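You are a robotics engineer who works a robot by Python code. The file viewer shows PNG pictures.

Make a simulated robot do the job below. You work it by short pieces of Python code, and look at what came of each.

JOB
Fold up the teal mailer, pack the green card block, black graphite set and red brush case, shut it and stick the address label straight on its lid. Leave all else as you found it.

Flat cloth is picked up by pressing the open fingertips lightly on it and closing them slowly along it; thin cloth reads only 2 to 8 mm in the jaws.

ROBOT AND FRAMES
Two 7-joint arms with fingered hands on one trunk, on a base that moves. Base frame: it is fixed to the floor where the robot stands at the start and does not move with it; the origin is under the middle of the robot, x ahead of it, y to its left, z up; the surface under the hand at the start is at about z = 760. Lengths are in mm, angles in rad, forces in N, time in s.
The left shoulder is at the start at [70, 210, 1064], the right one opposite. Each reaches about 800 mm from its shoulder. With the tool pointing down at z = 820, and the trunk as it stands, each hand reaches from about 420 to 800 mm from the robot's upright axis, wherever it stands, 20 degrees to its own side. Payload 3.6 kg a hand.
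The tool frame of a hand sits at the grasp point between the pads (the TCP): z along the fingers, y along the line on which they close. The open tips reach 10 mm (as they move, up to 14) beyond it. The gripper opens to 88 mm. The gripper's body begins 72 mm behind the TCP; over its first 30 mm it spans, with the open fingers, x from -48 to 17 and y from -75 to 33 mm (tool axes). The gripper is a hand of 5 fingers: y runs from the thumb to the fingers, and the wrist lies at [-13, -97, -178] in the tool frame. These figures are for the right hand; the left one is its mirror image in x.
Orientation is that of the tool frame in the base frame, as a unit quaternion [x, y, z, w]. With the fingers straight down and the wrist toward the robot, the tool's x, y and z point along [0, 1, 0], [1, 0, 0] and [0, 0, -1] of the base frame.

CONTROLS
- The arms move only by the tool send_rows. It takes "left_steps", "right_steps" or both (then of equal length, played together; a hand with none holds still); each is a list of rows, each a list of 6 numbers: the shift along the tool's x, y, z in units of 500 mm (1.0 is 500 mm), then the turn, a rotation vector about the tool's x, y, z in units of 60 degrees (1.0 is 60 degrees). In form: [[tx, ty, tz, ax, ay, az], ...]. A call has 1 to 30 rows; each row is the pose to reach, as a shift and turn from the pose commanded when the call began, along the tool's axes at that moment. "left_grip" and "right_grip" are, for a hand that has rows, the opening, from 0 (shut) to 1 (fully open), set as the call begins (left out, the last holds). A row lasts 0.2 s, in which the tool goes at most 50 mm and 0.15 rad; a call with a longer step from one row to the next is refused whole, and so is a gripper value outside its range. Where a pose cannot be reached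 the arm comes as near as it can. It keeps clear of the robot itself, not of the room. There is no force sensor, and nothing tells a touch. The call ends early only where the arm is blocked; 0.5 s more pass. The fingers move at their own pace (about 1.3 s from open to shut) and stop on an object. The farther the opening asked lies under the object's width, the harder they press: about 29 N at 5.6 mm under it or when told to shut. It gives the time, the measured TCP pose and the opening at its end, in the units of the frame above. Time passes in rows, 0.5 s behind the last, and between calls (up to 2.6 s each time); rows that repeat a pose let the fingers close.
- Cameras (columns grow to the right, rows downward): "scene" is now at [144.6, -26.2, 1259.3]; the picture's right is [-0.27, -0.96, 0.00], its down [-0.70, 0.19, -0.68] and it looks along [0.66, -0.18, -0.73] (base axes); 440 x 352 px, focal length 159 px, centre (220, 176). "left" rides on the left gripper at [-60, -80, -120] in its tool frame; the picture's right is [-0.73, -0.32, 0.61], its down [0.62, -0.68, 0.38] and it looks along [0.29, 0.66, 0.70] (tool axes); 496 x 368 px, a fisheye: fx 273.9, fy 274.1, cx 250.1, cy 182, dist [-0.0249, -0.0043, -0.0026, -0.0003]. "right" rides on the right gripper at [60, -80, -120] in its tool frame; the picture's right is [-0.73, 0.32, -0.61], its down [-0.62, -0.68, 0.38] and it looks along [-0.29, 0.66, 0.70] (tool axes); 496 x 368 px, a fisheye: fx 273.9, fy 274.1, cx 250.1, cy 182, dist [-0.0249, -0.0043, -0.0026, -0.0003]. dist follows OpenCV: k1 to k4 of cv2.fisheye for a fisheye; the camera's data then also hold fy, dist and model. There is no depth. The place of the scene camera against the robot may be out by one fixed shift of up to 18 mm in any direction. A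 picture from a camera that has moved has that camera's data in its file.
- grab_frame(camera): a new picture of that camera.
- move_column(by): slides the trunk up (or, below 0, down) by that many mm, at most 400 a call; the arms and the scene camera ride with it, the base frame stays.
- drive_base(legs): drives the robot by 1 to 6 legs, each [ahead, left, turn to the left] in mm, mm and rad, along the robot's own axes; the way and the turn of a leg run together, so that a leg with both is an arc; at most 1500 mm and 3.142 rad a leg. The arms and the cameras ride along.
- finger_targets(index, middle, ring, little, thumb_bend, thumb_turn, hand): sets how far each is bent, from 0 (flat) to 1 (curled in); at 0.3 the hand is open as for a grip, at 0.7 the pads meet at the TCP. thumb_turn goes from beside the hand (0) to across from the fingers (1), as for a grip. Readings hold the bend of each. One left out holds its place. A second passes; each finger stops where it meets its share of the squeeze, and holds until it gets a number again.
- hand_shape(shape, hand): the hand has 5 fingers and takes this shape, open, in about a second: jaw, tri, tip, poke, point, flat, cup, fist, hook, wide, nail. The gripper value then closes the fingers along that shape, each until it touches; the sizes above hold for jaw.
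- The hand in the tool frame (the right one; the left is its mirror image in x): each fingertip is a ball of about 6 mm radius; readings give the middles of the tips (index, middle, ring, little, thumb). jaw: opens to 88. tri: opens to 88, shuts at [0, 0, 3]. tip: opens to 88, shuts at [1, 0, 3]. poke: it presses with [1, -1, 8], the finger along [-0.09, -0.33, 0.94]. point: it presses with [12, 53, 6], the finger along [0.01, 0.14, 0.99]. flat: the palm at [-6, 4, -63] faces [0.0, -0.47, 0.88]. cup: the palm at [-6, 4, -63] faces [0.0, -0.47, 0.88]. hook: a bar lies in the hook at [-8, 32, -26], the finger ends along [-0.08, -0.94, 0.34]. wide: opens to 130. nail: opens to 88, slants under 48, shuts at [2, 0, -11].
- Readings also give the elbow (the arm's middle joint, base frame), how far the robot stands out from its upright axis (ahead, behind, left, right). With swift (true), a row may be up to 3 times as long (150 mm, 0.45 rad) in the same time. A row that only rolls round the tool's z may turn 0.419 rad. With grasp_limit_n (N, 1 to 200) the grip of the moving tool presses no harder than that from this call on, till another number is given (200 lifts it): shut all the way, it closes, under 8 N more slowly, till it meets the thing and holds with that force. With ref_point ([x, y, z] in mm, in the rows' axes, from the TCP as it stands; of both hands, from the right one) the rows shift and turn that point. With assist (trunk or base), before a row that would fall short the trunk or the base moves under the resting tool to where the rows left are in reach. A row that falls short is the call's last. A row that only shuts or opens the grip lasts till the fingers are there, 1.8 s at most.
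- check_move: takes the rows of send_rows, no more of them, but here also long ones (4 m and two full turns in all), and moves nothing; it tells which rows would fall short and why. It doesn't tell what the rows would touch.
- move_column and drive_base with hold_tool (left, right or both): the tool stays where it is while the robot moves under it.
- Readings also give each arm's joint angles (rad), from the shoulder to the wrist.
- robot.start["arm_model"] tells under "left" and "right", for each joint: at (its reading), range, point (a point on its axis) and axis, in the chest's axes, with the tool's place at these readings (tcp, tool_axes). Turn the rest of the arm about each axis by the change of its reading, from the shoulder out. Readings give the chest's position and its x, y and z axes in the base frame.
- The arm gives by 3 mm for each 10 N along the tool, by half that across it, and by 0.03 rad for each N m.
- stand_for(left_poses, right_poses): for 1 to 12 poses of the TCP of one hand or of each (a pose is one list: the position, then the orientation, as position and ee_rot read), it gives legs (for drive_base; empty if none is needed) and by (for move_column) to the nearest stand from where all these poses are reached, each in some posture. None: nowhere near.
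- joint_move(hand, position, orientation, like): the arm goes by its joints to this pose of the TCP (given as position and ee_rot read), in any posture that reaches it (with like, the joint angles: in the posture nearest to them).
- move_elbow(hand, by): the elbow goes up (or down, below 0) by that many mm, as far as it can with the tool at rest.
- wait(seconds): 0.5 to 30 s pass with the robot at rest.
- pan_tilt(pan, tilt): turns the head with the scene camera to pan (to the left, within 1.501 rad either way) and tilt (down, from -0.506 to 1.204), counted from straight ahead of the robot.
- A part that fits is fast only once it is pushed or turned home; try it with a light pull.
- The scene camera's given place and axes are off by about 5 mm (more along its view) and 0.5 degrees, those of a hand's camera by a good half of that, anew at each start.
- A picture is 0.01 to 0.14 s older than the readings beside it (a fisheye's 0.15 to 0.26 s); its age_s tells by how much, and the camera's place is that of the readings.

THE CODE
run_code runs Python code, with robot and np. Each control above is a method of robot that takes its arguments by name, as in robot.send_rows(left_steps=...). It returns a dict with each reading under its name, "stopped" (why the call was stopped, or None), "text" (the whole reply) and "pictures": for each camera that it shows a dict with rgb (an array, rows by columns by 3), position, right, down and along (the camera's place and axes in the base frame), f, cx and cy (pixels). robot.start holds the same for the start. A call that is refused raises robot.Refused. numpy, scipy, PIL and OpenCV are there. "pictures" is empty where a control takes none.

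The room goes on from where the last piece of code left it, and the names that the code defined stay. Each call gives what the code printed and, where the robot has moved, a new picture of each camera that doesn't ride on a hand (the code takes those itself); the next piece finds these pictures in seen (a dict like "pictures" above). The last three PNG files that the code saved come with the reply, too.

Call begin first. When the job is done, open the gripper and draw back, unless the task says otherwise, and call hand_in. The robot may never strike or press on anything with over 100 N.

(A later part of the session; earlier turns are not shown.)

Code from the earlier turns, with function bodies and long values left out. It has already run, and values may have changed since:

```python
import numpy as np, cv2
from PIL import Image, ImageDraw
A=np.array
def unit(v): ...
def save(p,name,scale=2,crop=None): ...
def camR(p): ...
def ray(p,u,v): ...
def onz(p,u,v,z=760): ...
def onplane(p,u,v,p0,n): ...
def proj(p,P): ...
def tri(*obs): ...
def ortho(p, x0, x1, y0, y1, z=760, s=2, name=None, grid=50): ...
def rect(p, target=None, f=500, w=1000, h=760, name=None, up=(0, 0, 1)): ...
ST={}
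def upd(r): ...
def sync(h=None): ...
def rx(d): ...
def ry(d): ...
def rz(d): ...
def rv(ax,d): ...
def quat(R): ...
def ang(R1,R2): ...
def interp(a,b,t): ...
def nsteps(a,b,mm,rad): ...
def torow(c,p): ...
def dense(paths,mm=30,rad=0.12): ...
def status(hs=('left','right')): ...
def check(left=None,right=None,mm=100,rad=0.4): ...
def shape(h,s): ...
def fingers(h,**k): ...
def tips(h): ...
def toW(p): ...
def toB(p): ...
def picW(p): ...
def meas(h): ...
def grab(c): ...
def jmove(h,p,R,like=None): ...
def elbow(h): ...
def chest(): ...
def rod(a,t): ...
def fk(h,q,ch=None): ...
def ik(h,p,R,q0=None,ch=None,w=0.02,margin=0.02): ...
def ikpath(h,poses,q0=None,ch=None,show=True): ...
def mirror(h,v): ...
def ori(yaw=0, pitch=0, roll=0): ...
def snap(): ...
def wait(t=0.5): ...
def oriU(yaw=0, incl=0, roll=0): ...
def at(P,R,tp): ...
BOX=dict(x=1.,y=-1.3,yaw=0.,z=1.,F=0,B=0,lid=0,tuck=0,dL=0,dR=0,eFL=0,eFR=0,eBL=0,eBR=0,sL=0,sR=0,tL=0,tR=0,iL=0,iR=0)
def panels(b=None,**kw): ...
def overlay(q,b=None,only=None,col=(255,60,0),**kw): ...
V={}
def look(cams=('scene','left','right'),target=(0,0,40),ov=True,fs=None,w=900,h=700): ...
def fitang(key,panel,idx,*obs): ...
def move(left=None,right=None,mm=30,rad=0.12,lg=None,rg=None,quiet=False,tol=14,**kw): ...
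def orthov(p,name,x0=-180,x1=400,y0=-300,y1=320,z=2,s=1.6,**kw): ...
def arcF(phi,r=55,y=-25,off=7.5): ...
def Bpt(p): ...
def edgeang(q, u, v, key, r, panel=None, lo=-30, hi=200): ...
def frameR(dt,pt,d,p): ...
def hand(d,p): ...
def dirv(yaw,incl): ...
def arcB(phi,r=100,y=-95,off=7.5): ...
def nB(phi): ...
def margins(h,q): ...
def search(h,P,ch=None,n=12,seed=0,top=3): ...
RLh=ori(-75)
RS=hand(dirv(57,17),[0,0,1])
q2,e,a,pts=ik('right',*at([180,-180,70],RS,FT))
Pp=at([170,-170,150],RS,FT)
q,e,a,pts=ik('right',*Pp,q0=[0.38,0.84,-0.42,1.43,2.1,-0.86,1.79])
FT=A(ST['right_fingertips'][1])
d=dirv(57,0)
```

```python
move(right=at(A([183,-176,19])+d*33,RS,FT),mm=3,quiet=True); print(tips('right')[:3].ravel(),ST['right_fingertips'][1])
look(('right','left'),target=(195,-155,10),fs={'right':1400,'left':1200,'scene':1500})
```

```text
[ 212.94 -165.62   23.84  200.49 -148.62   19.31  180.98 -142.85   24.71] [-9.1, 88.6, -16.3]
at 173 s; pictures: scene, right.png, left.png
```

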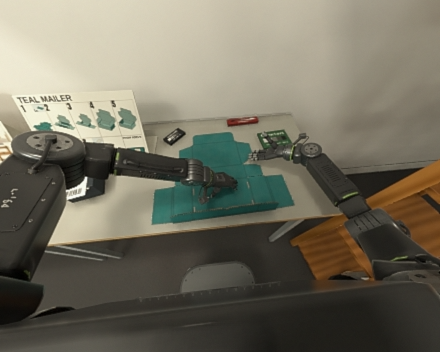

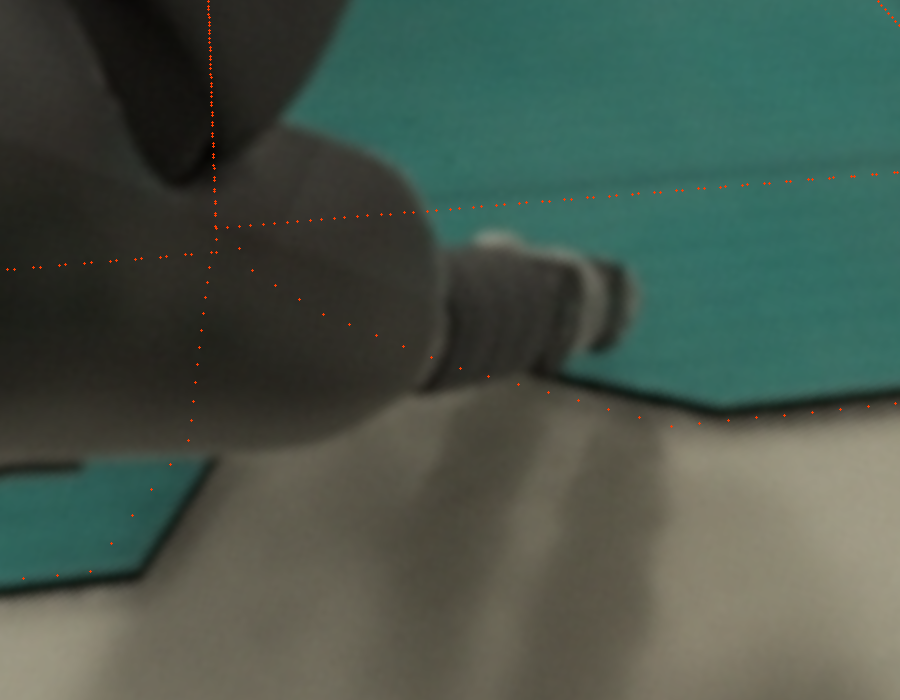

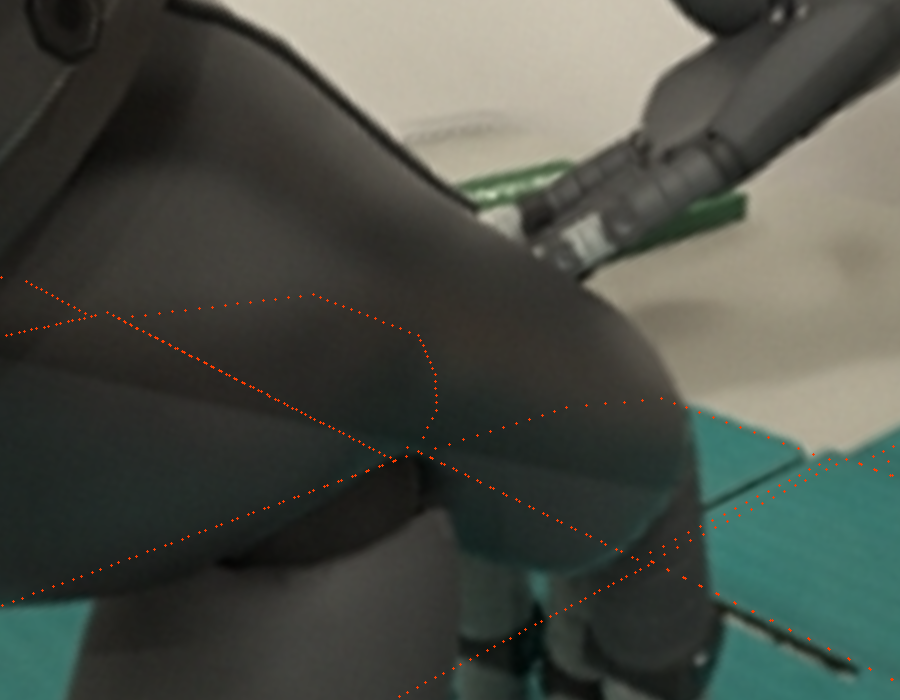

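```python
move(right=[at([183,-176,25],RS,FT),at([170,-190,120],RS,FT)],left=[([25,-10,30],RLh),([40,60,130],ori(-50))])
Rl=ori(-15); Pl=A([110,90,150]); X=Pl+Rl@A([-95,-50,-30]); print(X)
Rr=hand(dirv(85,10),[-1,0,0])
P=[at(X+A([0,-60,0]),Rr,FT),at(X,Rr,FT)]
ikpath('left',[(Pl,Rl)]); ikpath('right',P); check(left=(Pl,Rl),right=P);
```

```text
left p [ 36.23  60.43 130.4 ] err [-3.77  0.43  0.4 ] rot err 0.002 w 77.8 q [1.559, 0.646, -1.88, 2.105, 0.901, -0.817, 0.866]
right p [ 169.74 -210.06  207.1 ] err [ 1.37 -1.58 -1.29] rot err 0.001 w 119.1 q [0.351, 0.937, -0.342, 1.573, 2.094, -0.866, 1.929]
[ 37.12  11.18 180.  ]
[110  90 150] e 0.0 a 0.00 q [ 1.65  0.55 -1.91  1.95  0.85 -1.07  1.41] elb [-58. 396. 416.] wr [ 20. 127. 328.]
[-46. -81. 195.] e 0.0 a 0.00 q [ 0.02  0.88 -0.23  1.99  2.16 -1.06  0.22] elb [-303. -394.  202.] wr [ -33. -282.  217.]
[-46. -21. 195.] e 0.0 a 0.00 q [ 0.13  0.8  -0.41  2.05  2.01 -0.93  0.35] elb [-281. -375.  187.] wr [ -33. -222.  217.]
every row is in reach
left fingertips at the last pose, as now bent (base frame): [[660.0, -288.0, 909.0], [662.0, -274.0, 908.0], [664.0, -261.0, 911.0], [663.0, -247.0, 927.0], [561.0, -270.0, 909.0]]
right fingertips at the last pose, as now bent (base frame): [[549.0, -370.0, 960.0], [552.0, -366.0, 940.0], [549.0, -376.0, 922.0], [540.0, -398.0, 908.0], [433.0, -439.0, 959.0]]
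at 176 s; pictures: scene
```

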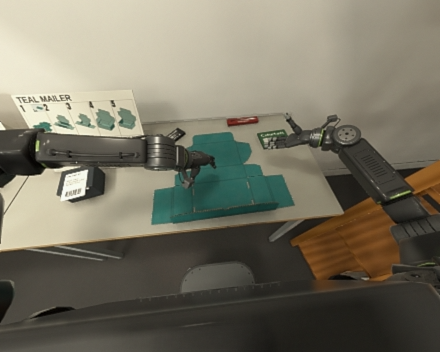

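```python
move(left=(Pl,Rl)); move(right=P)
wait(0.5); p=grab('left'); T=tips('right'); print(T,p['position'])
def sideview(p,h,c,name,half=30,s=14):
    P,Q=meas(h); n=int(2*half*s); ys=half-np.arange(n)/s; zs=-half+np.arange(n)/s
    Z,Y=np.meshgrid(zs,ys,indexing='ij'); X=c+Y[...,None]*Q[:,1]+Z[...,None]*Q[:,2]
    uv=proj(p,X).astype(np.float32); im=cv2.remap(p['rgb'],uv[...,0],uv[...,1],cv2.INTER_CUBIC)
    for y in range(-half,half+1,5):
        for z in range(-half,half+1,5): cv2.drawMarker(im,(int((half-y)*s),int((z+half)*s)),(255,255,0) if (y or z) else (255,0,0),cv2.MARKER_CROSS,5,1)
    Image.fromarray(im).save(name)
sideview(p,'right',T[1],'a.png'); save(p,'b.png')
```

```text
left p [108.29  89.23 149.9 ] err [-1.71 -0.77 -0.1 ] rot err 0.004 w 77.8 q [1.532, 0.59, -1.775, 1.972, 0.803, -1.157, 1.34]
right p [-46.65 -19.89 196.4 ] err [-0.76  1.4   1.82] rot err 0.006 w 119.1 q [0.042, 0.627, -0.23, 2.063, 1.861, -1.107, 0.424]
[[ 36.58   5.61 201.36]
 [ 39.43  10.45 180.55]
 [ 35.34   0.5  162.46]
 [ 24.84 -19.41 148.09]
 [-86.65 -46.51 198.75]] [ 17.61  53.23 271.  ]
at 187 s; pictures: scene, a.png, b.png
```

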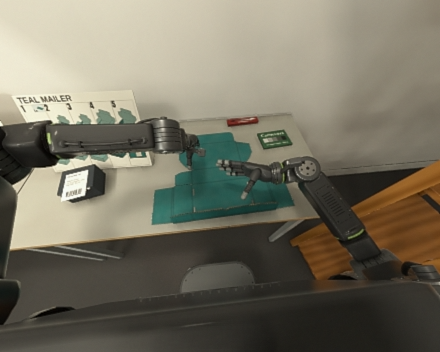

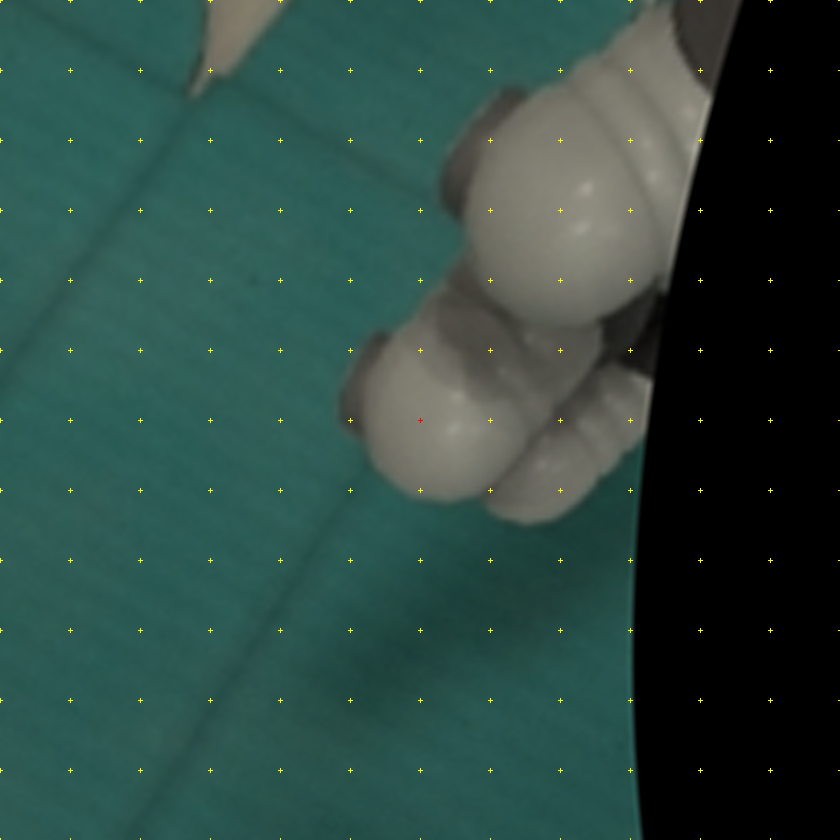

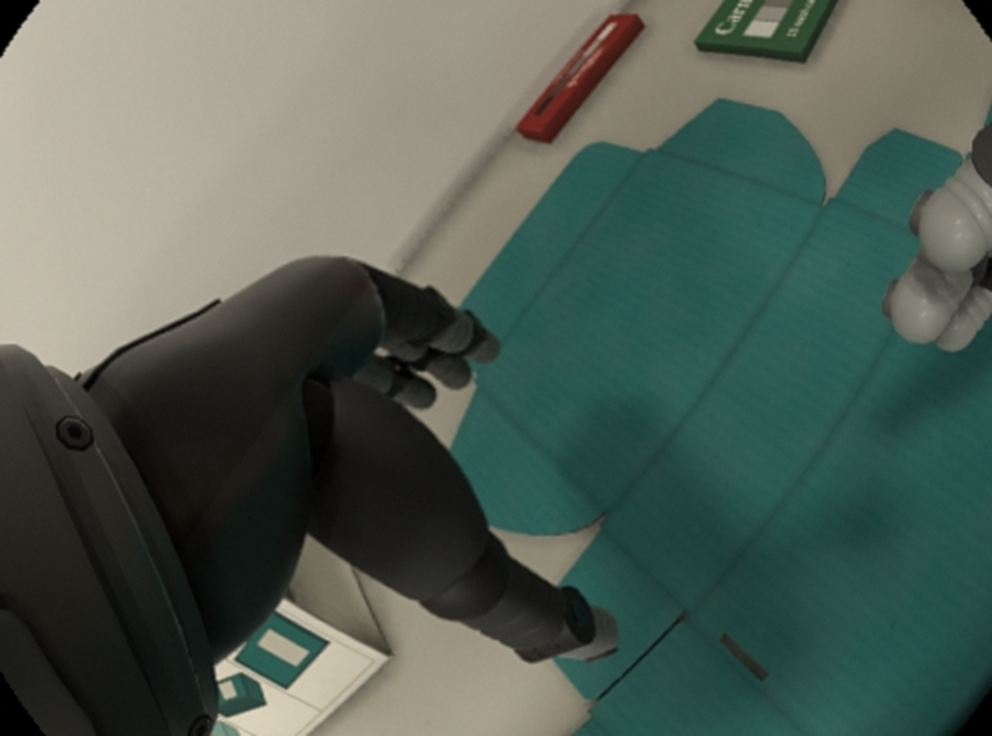

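```python
move(right=[at(X+A([0,-80,0]),Rr,FT),at([165,-200,130],RS,FT),at([168,-200,40],RS,FT)])
Rp=ori(1.5)
G=Bpt([-74,15,47])
check(left=[(G+A([0,0,70]),Rp),(G,Rp),(G+A([0,0,50]),ori(1.5,12))])
move(left=(G+A([0,0,65]),Rp),lg=0.55)
look(target=(-60,0,50))
```

```text
right p [ 168.05 -218.21  128.6 ] err [1.67 0.27 0.21] rot err 0.003 w 119.1 q [0.323, 0.841, -0.401, 1.358, 2.192, -0.897, 1.648]
left hand would fall short: row 4 (row 4: the arm would meet the robot's body; short by 7.0 mm and 0.017 rad; the last pose is in reach with the trunk moved by 50.0 mm; with assist the robot looks for a place from which the rows are in reach)
left fingertips at the last pose, as now bent (base frame): [[493.0, -375.0, 868.0], [491.0, -361.0, 867.0], [488.0, -347.0, 870.0], [481.0, -335.0, 886.0], [396.0, -385.0, 848.0]]
left p [-70.48  13.87 115.4 ] err [-1.12  1.81  0.4 ] rot err 0.003 w 48.5 q [1.873, -0.073, -2.166, 2.276, 0.946, -1.414, 2.532]
at 198 s; pictures: scene, scene.png, left.png, right.png
```

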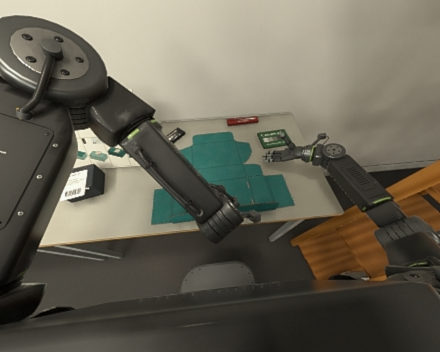

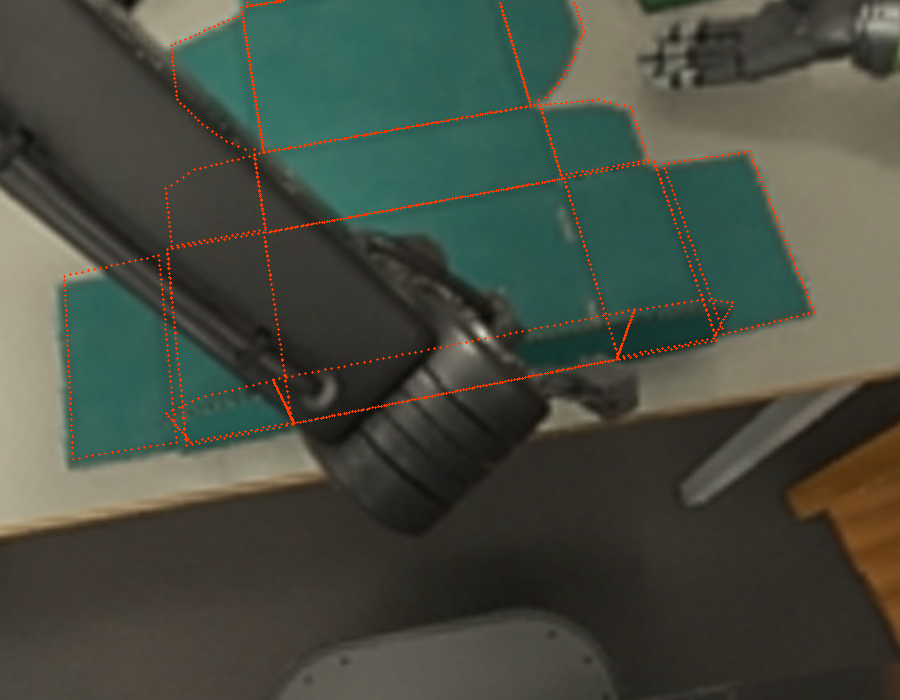

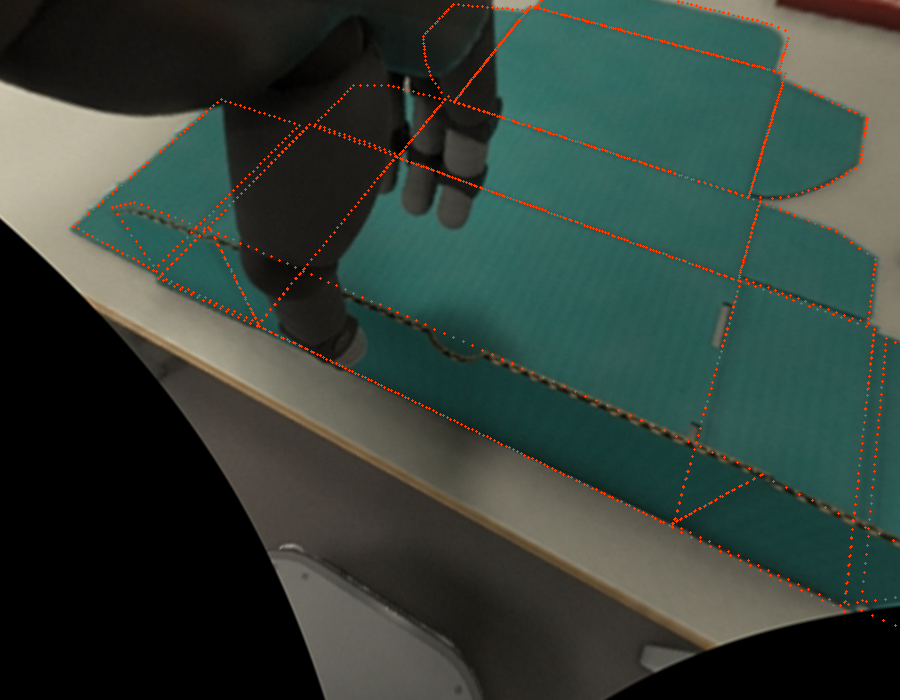

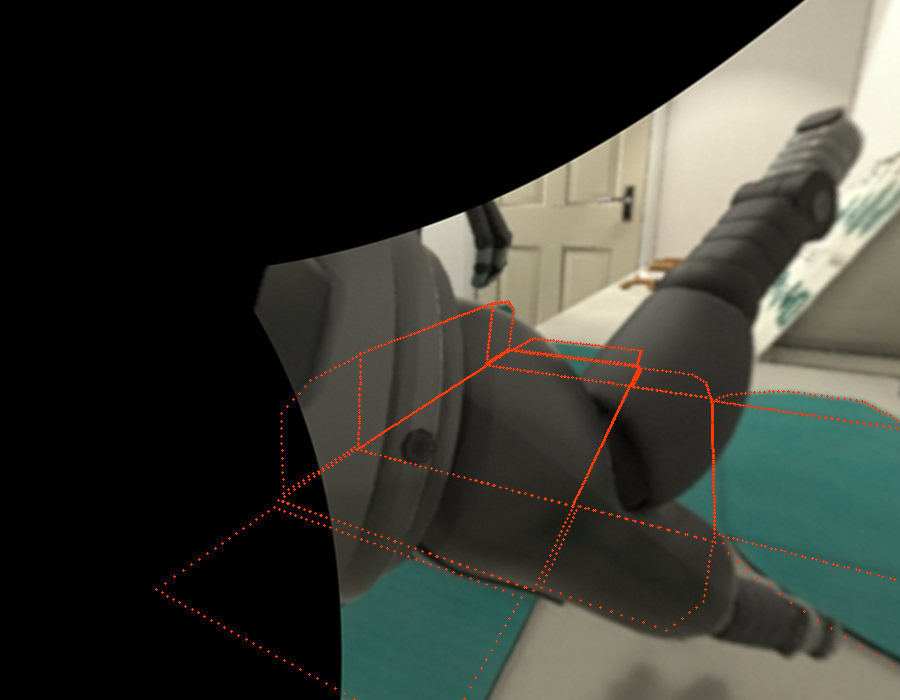

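```python
print(edgeang(V['left'],600,404,'F',73)); BOX['F']=93
Rp=ori(1.5,0,-28); G=Bpt([-75.5,20,47])
Rp2=ori(1.5,8,-28)
check(left=[(G+A([0,0,60]),Rp),(G,Rp),(G+A([-5,0,50]),Rp2)])
move(left=[(G+A([0,0,60]),Rp),(G,Rp)],mm=15)
move(left=[(G,Rp)]*1,lg=0,grasp_limit_n=20); wait(0.5); print(ST['left_grip_width'],tips('left'))
move(left=(G+A([-5,0,45]),Rp2),mm=8)
look(target=(100,-100,30),fs={'right':700,'scene':800})
```

```text
[(94.5, -61)]
left hand would fall short: row 4 (row 4: joint 6, 7 at its end (1 is at the shoulder); short by 22.0 mm and 0.07 rad; another posture of the arm reaches the last pose; with assist the robot looks for a place from which the rows are in reach)
left fingertips at the last pose, as now bent (base frame): [[467.0, -375.0, 864.0], [466.0, -362.0, 857.0], [464.0, -349.0, 853.0], [463.0, -333.0, 856.0], [407.0, -380.0, 853.0]]
left p [-72.68  16.28  50.6 ] err [-1.69 -0.73  0.6 ] rot err 0.006 w 48.5 q [1.281, 0.4, -2.175, 2.293, 0.049, -1.356, 2.508]
left p [-72.52  15.96  50.7 ] err [-1.53 -1.06  0.7 ] rot err 0.008 w 0.3 q [1.283, 0.401, -2.176, 2.293, 0.045, -1.353, 2.506]
0.3 [[-70.25   9.99  49.1 ]
 [-69.57  23.56  43.28]
 [-70.47  36.01  39.04]
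 [-72.62  53.09  42.29]
 [-78.57  14.86  48.18]]
left p [-77.41  17.12  93.9 ] err [-1.42  0.1  -1.1 ] rot err 0.006 w 0.3 q [-0.23, 0.199, -0.791, 2.424, -0.302, -1.248, 0.918]
at 207 s; pictures: scene, scene.png, left.png, right.png
```

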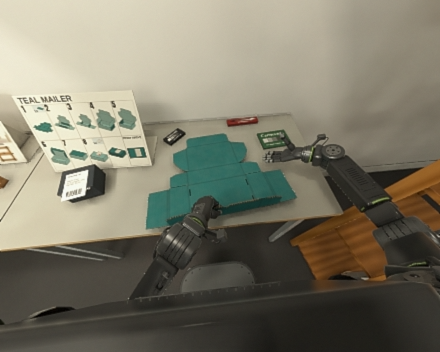

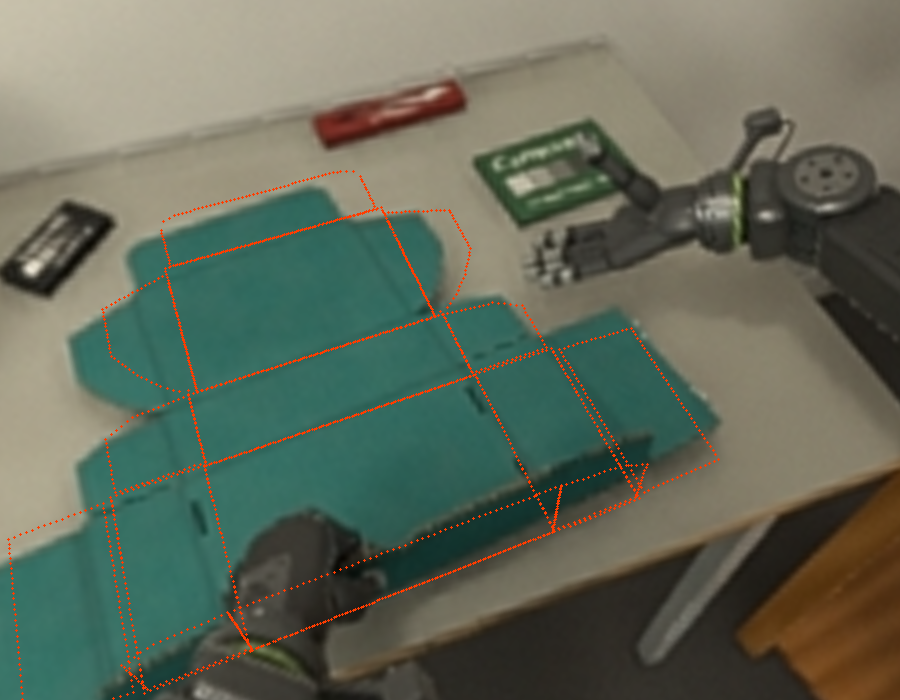

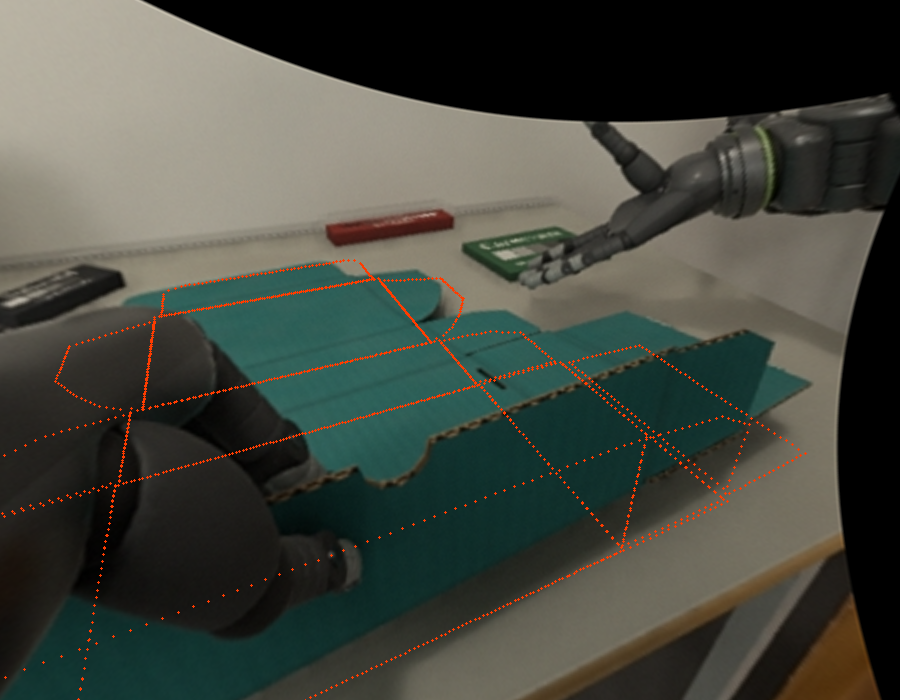

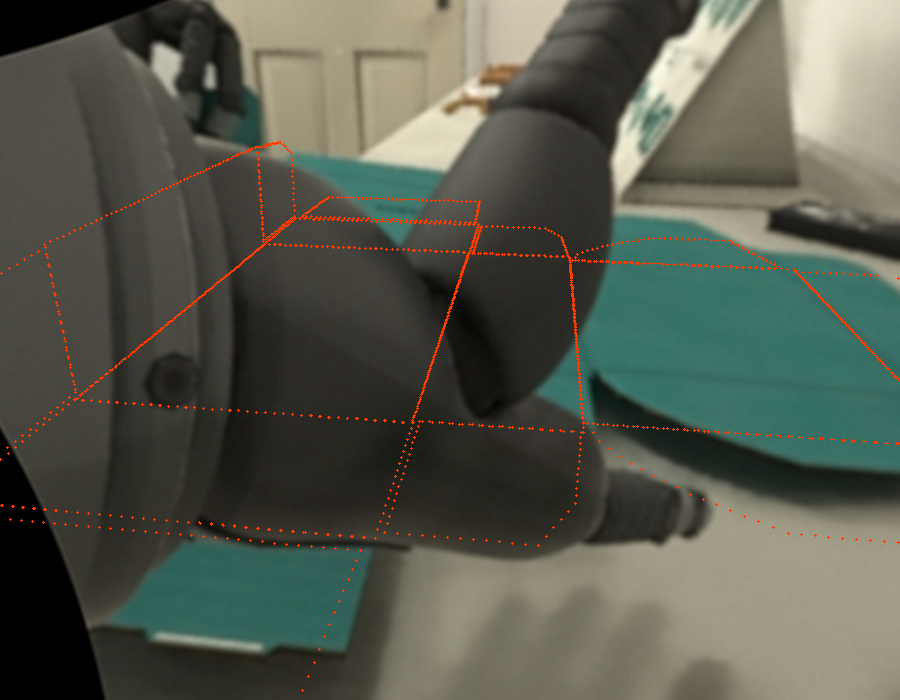

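```python
Rp2=ori(-2,12,-26)
move(left=(G+A([-5,0,68]),Rp2),mm=8); print(elbow('left'))
look(target=(190,-140,25),fs={'right':800,'scene':1300,'left':1300},ov=False)
```

```text
left p [-77.8   18.78 119.7 ] err [-1.8   1.77  1.7 ] rot err 0.004 w 0.3 q [-0.195, 0.209, -0.813, 2.482, -0.305, -1.279, 0.857]
[-373.31  301.57  102.3 ]
at 209 s; pictures: scene, scene.png, left.png, right.png
```

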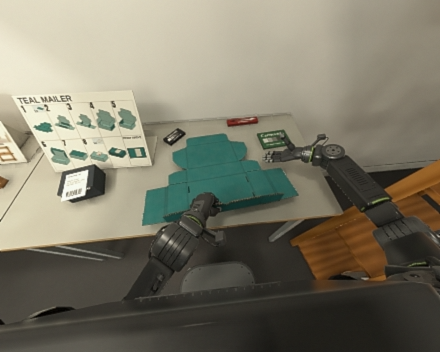

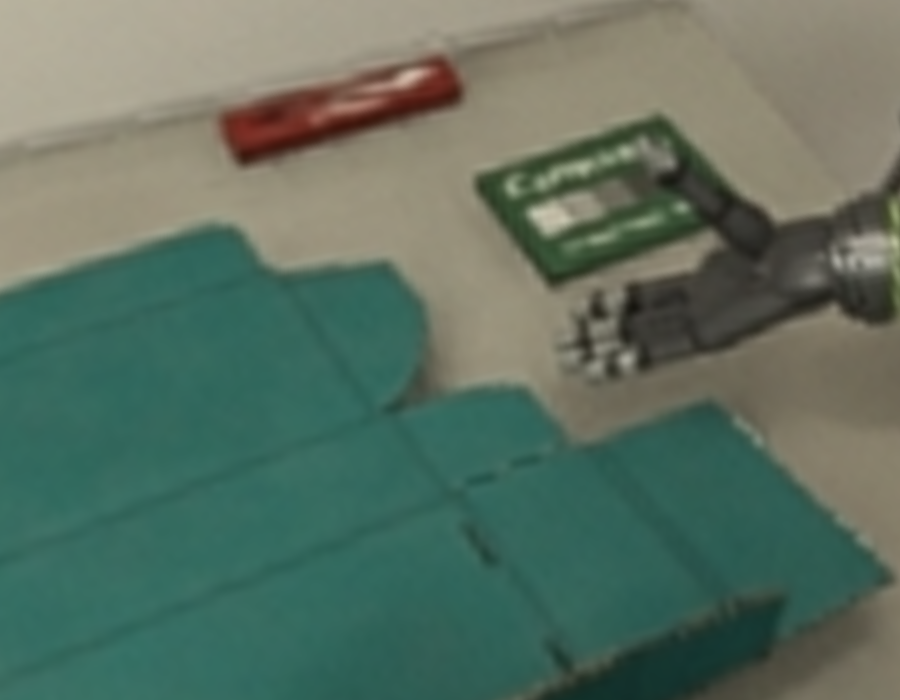

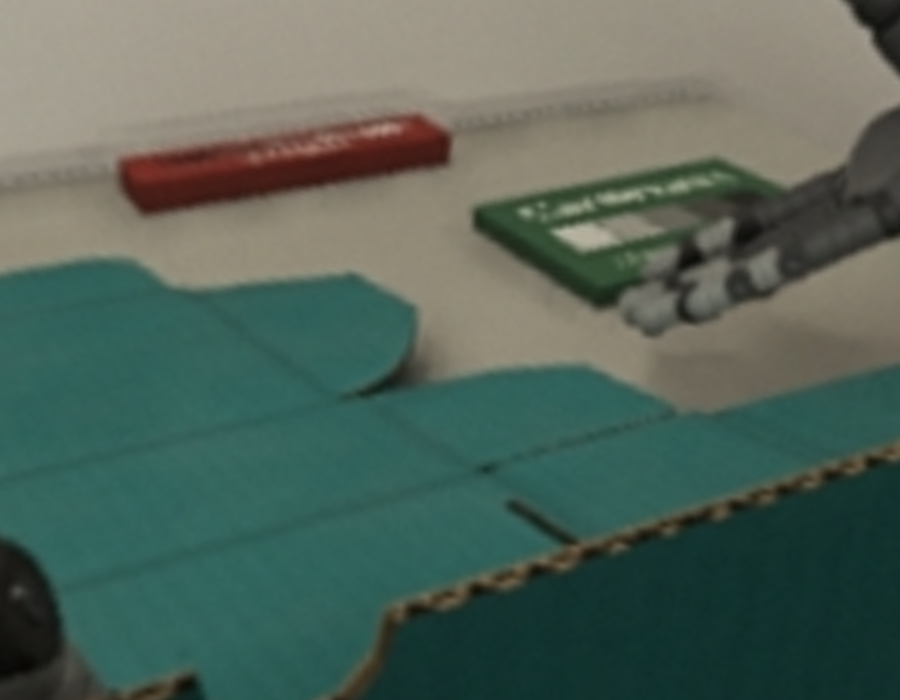

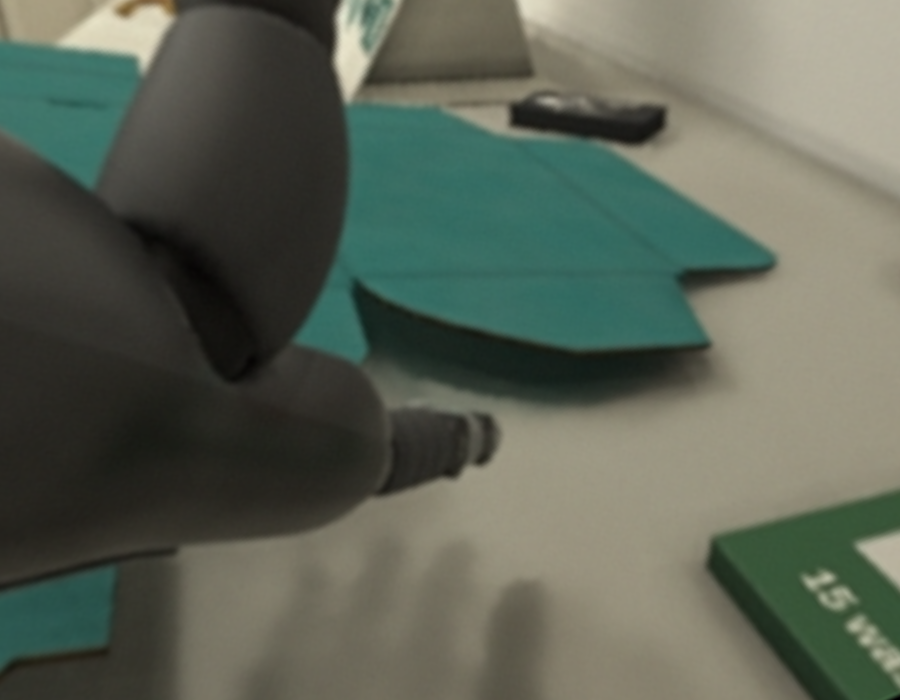

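```python
print('dust near',tri((V['left'],416,308),(V['right'],572,350)))
print('dust far',tri((V['left'],355,274),(V['right'],709,344)))
print('notch',tri((V['left'],345,397),(V['right'],355,280)))
print('ear chamfer',tri((V['left'],505,367),(V['scene'],490,385)),tri((V['left'],585,365),(V['scene'],525,388)),tri((V['left'],675,410),(V['scene'],565,447)))
print('scene check',proj(V['scene'],tri((V['left'],355,274),(V['right'],709,344))[0]))
print('side far corner',onz(V['scene'],710,402,50), tips('right'))
```

```text
dust near (array([ 232.3 , -144.29,   22.21]), [0.1, 0.1])
dust far (array([ 287.65, -139.32,   14.96]), [0.4, 0.4])
notch (array([162.99, -91.55,  31.16]), [0.3, 0.3])
ear chamfer (array([ 150.51, -145.29,   36.08]), [2.8, 2.8]) (array([ 137.21, -163.67,   39.74]), [0.3, 0.3]) (array([  85.22, -163.22,   50.77]), [0.4, 0.4])
scene check [392.68 251.77]
side far corner [  85.52 -247.15   50.  ] [[ 181.82 -218.32   44.01]
 [ 169.36 -201.29   39.63]
 [ 149.87 -195.54   45.11]
 [ 127.24 -198.38   59.01]
 [ 159.44 -233.21  175.11]]
at 209 s; pictures: none, as the robot has not moved
```

```python
r=upd(robot.move_column(by=35)); sync()
RS=hand(dirv(68,15),[0,0,1]); d=dirv(68,0)
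E=A([208,-138,10.5])
P=[at(E-d*35+A([0,0,25]),RS,FT),at(E-d*25,RS,FT),at(E+d*25,RS,FT)]
ikpath('right',P); check(right=P)
move(right=P[:2],mm=15)
look(target=(190,-140,25),fs={'right':800,'scene':1300,'left':1300},ov=False)
```

```text
[ 196. -192.  123.] e 0.0 a 0.00 q [ 0.64  0.64 -0.62  0.82  2.28 -1.2   1.36] elb [-163. -332.  246.] wr [ 109. -374.  146.]
[ 199. -182.   98.] e 0.0 a 0.00 q [ 0.69  0.57 -0.67  0.67  2.3  -1.23  1.26] elb [-148. -313.  244.] wr [ 112. -364.  121.]
[ 218. -136.   98.] e 0.0 a 0.00 q [ 0.71  0.48 -0.65  0.66  2.23 -1.16  1.3 ] elb [-135. -287.  239.] wr [ 131. -318.  121.]
every row is in reach
right fingertips at the last pose, as now bent (base frame): [[762.0, -479.0, 776.0], [745.0, -468.0, 771.0], [725.0, -469.0, 776.0], [704.0, -479.0, 790.0], [744.0, -505.0, 906.0]]
right p [ 197.94 -184.07   99.7 ] err [-1.47 -1.59  1.44] rot err 0.004 w 119.1 q [0.625, 0.55, -0.503, 0.728, 2.155, -1.251, 1.311]
at 211 s; pictures: scene, scene.png, left.png, right.png
```

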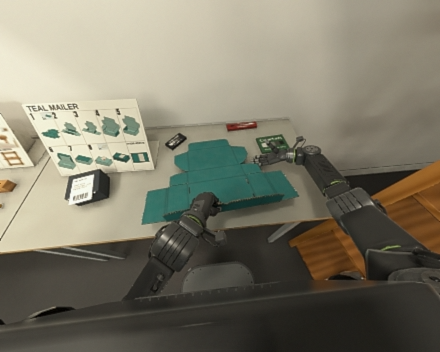

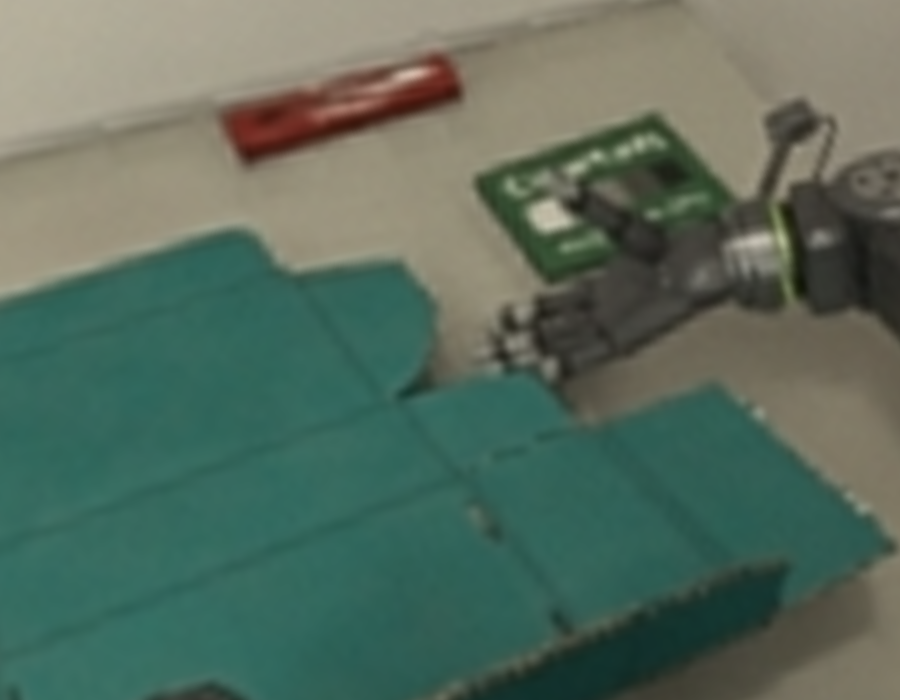

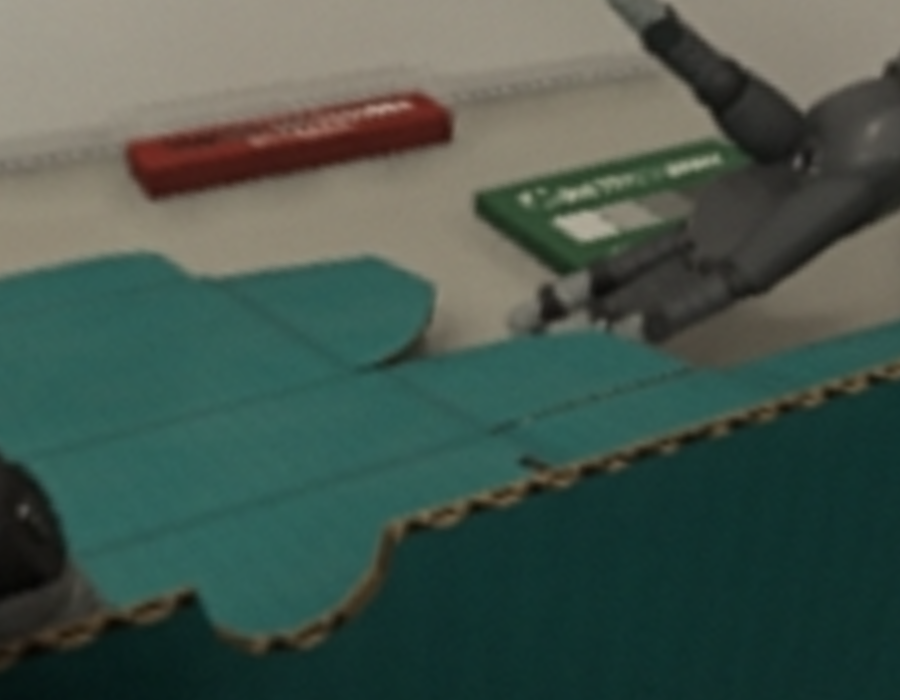

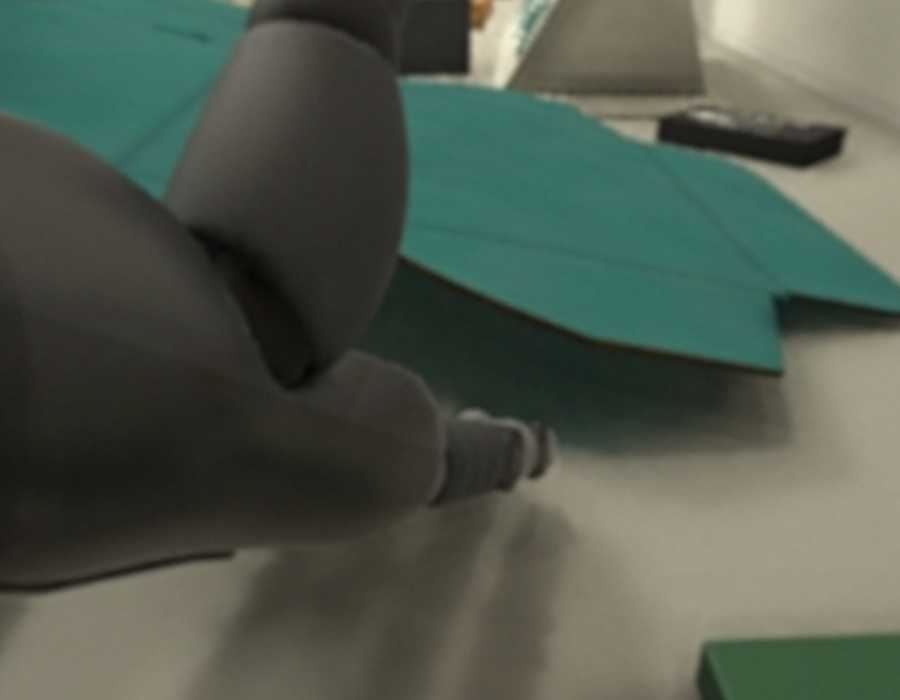

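```python
move(right=at(E+d*28,RS,FT),mm=10)
r=upd(robot.move_column(by=-35,hold_tool='right')); sync('left'); status()
Rp3=ori(-2,3,-26)
move(left=[(G+A([-2,0,25]),ori(-2,6,-26)),(G+A([-1,0,3]),Rp3)],mm=8)
look(target=(120,-100,25),fs={'right':600,'scene':900,'left':700},ov=False)
```

```text
right p [ 219.55 -133.39  100.  ] err [ 0.28 -0.05  1.74] rot err 0.004 w 119.2 q [0.667, 0.457, -0.527, 0.716, 2.105, -1.175, 1.344]
left p [-76.51  18.61 118.3 ] err [0. 0. 0.] rot err 0.000 w 0.3 q [-0.199, 0.215, -0.815, 2.477, -0.309, -1.269, 0.864]
right p [ 219.98 -136.17  100.4 ] err [ 0.72 -2.83  2.14] rot err 0.005 w 119.2 q [0.648, 0.532, -0.56, 0.887, 2.124, -1.121, 1.457]
left p [-73.45  16.59  53.2 ] err [-1.45 -0.43  0.2 ] rot err 0.006 w 0.3 q [-0.194, 0.218, -0.752, 2.304, -0.173, -1.22, 0.885]
at 217 s; pictures: scene, scene.png, left.png, right.png
```

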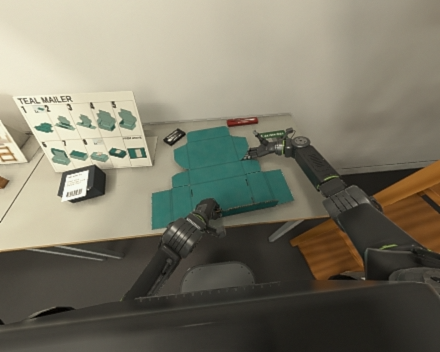

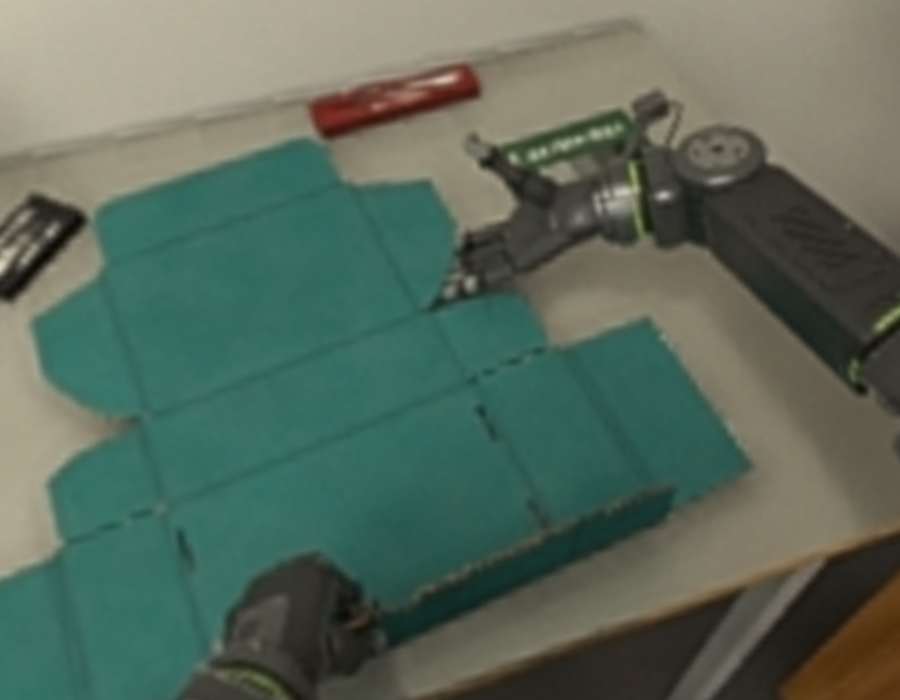

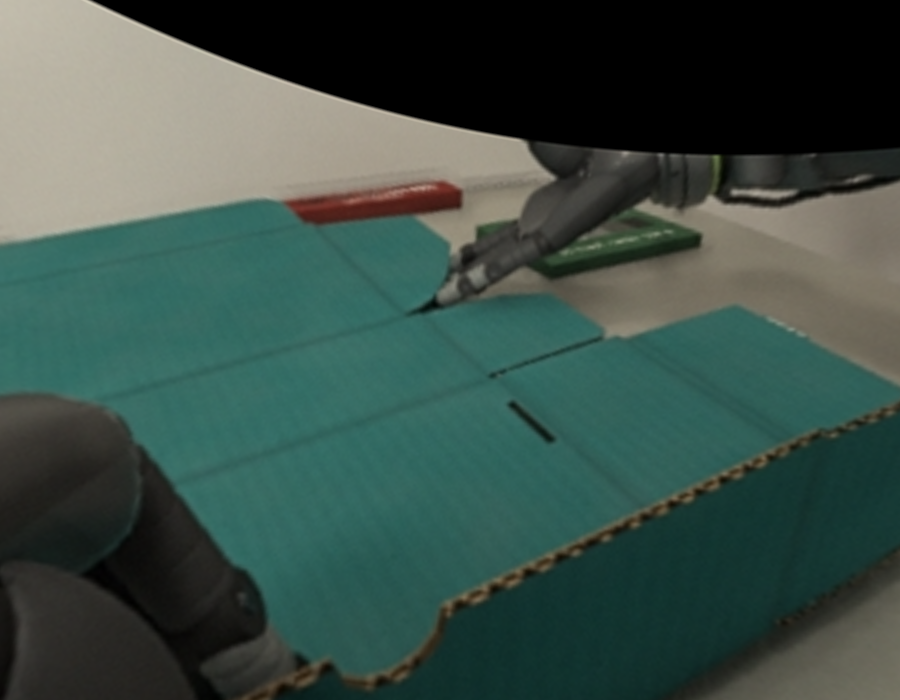

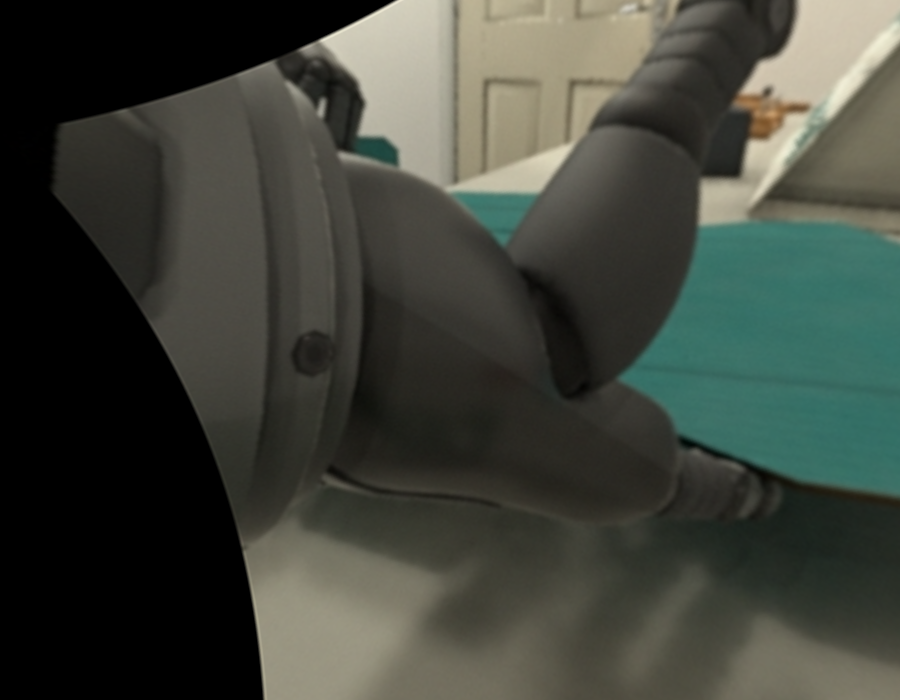

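```python
move(left=(None,None),lg=0.5); 
P=[(G+A([0,0,55]),ori(-5,3,-20)),([-20,30,125],ori(-45)),([25,0,100],ori(-72)),([25,-10,45],ori(-72))]
check(left=P)
move(left=P[:2]); move(left=P[2:],lg=1,grasp_limit_n=200); print(elbow('left'))
look(target=(100,-80,25),fs={'right':600,'scene':900,'left':600},ov=False)
```

```text
left p [-72.56  15.66  53.9 ] err [-0.57 -1.36  0.9 ] rot err 0.009 w 42.4 q [-0.194, 0.216, -0.754, 2.3, -0.175, -1.22, 0.883]
every row is in reach
left fingertips at the last pose, as now bent (base frame): [[548.0, -416.0, 801.0], [560.0, -410.0, 802.0], [573.0, -404.0, 805.0], [586.0, -400.0, 815.0], [528.0, -362.0, 803.0]]
left p [-20.85  28.92 125.4 ] err [-0.85 -1.08  0.4 ] rot err 0.010 w 42.6 q [1.946, 0.29, -2.313, 2.26, 0.572, -0.754, 1.717]
left p [24.15 -8.78 45.5 ] err [-0.85  1.22  0.5 ] rot err 0.011 w 82.2 q [1.773, 0.126, -2.435, 1.796, 0.552, -0.206, 1.297]
[-24.11 277.55 443.  ]
at 224 s; pictures: scene, scene.png, left.png, right.png
```

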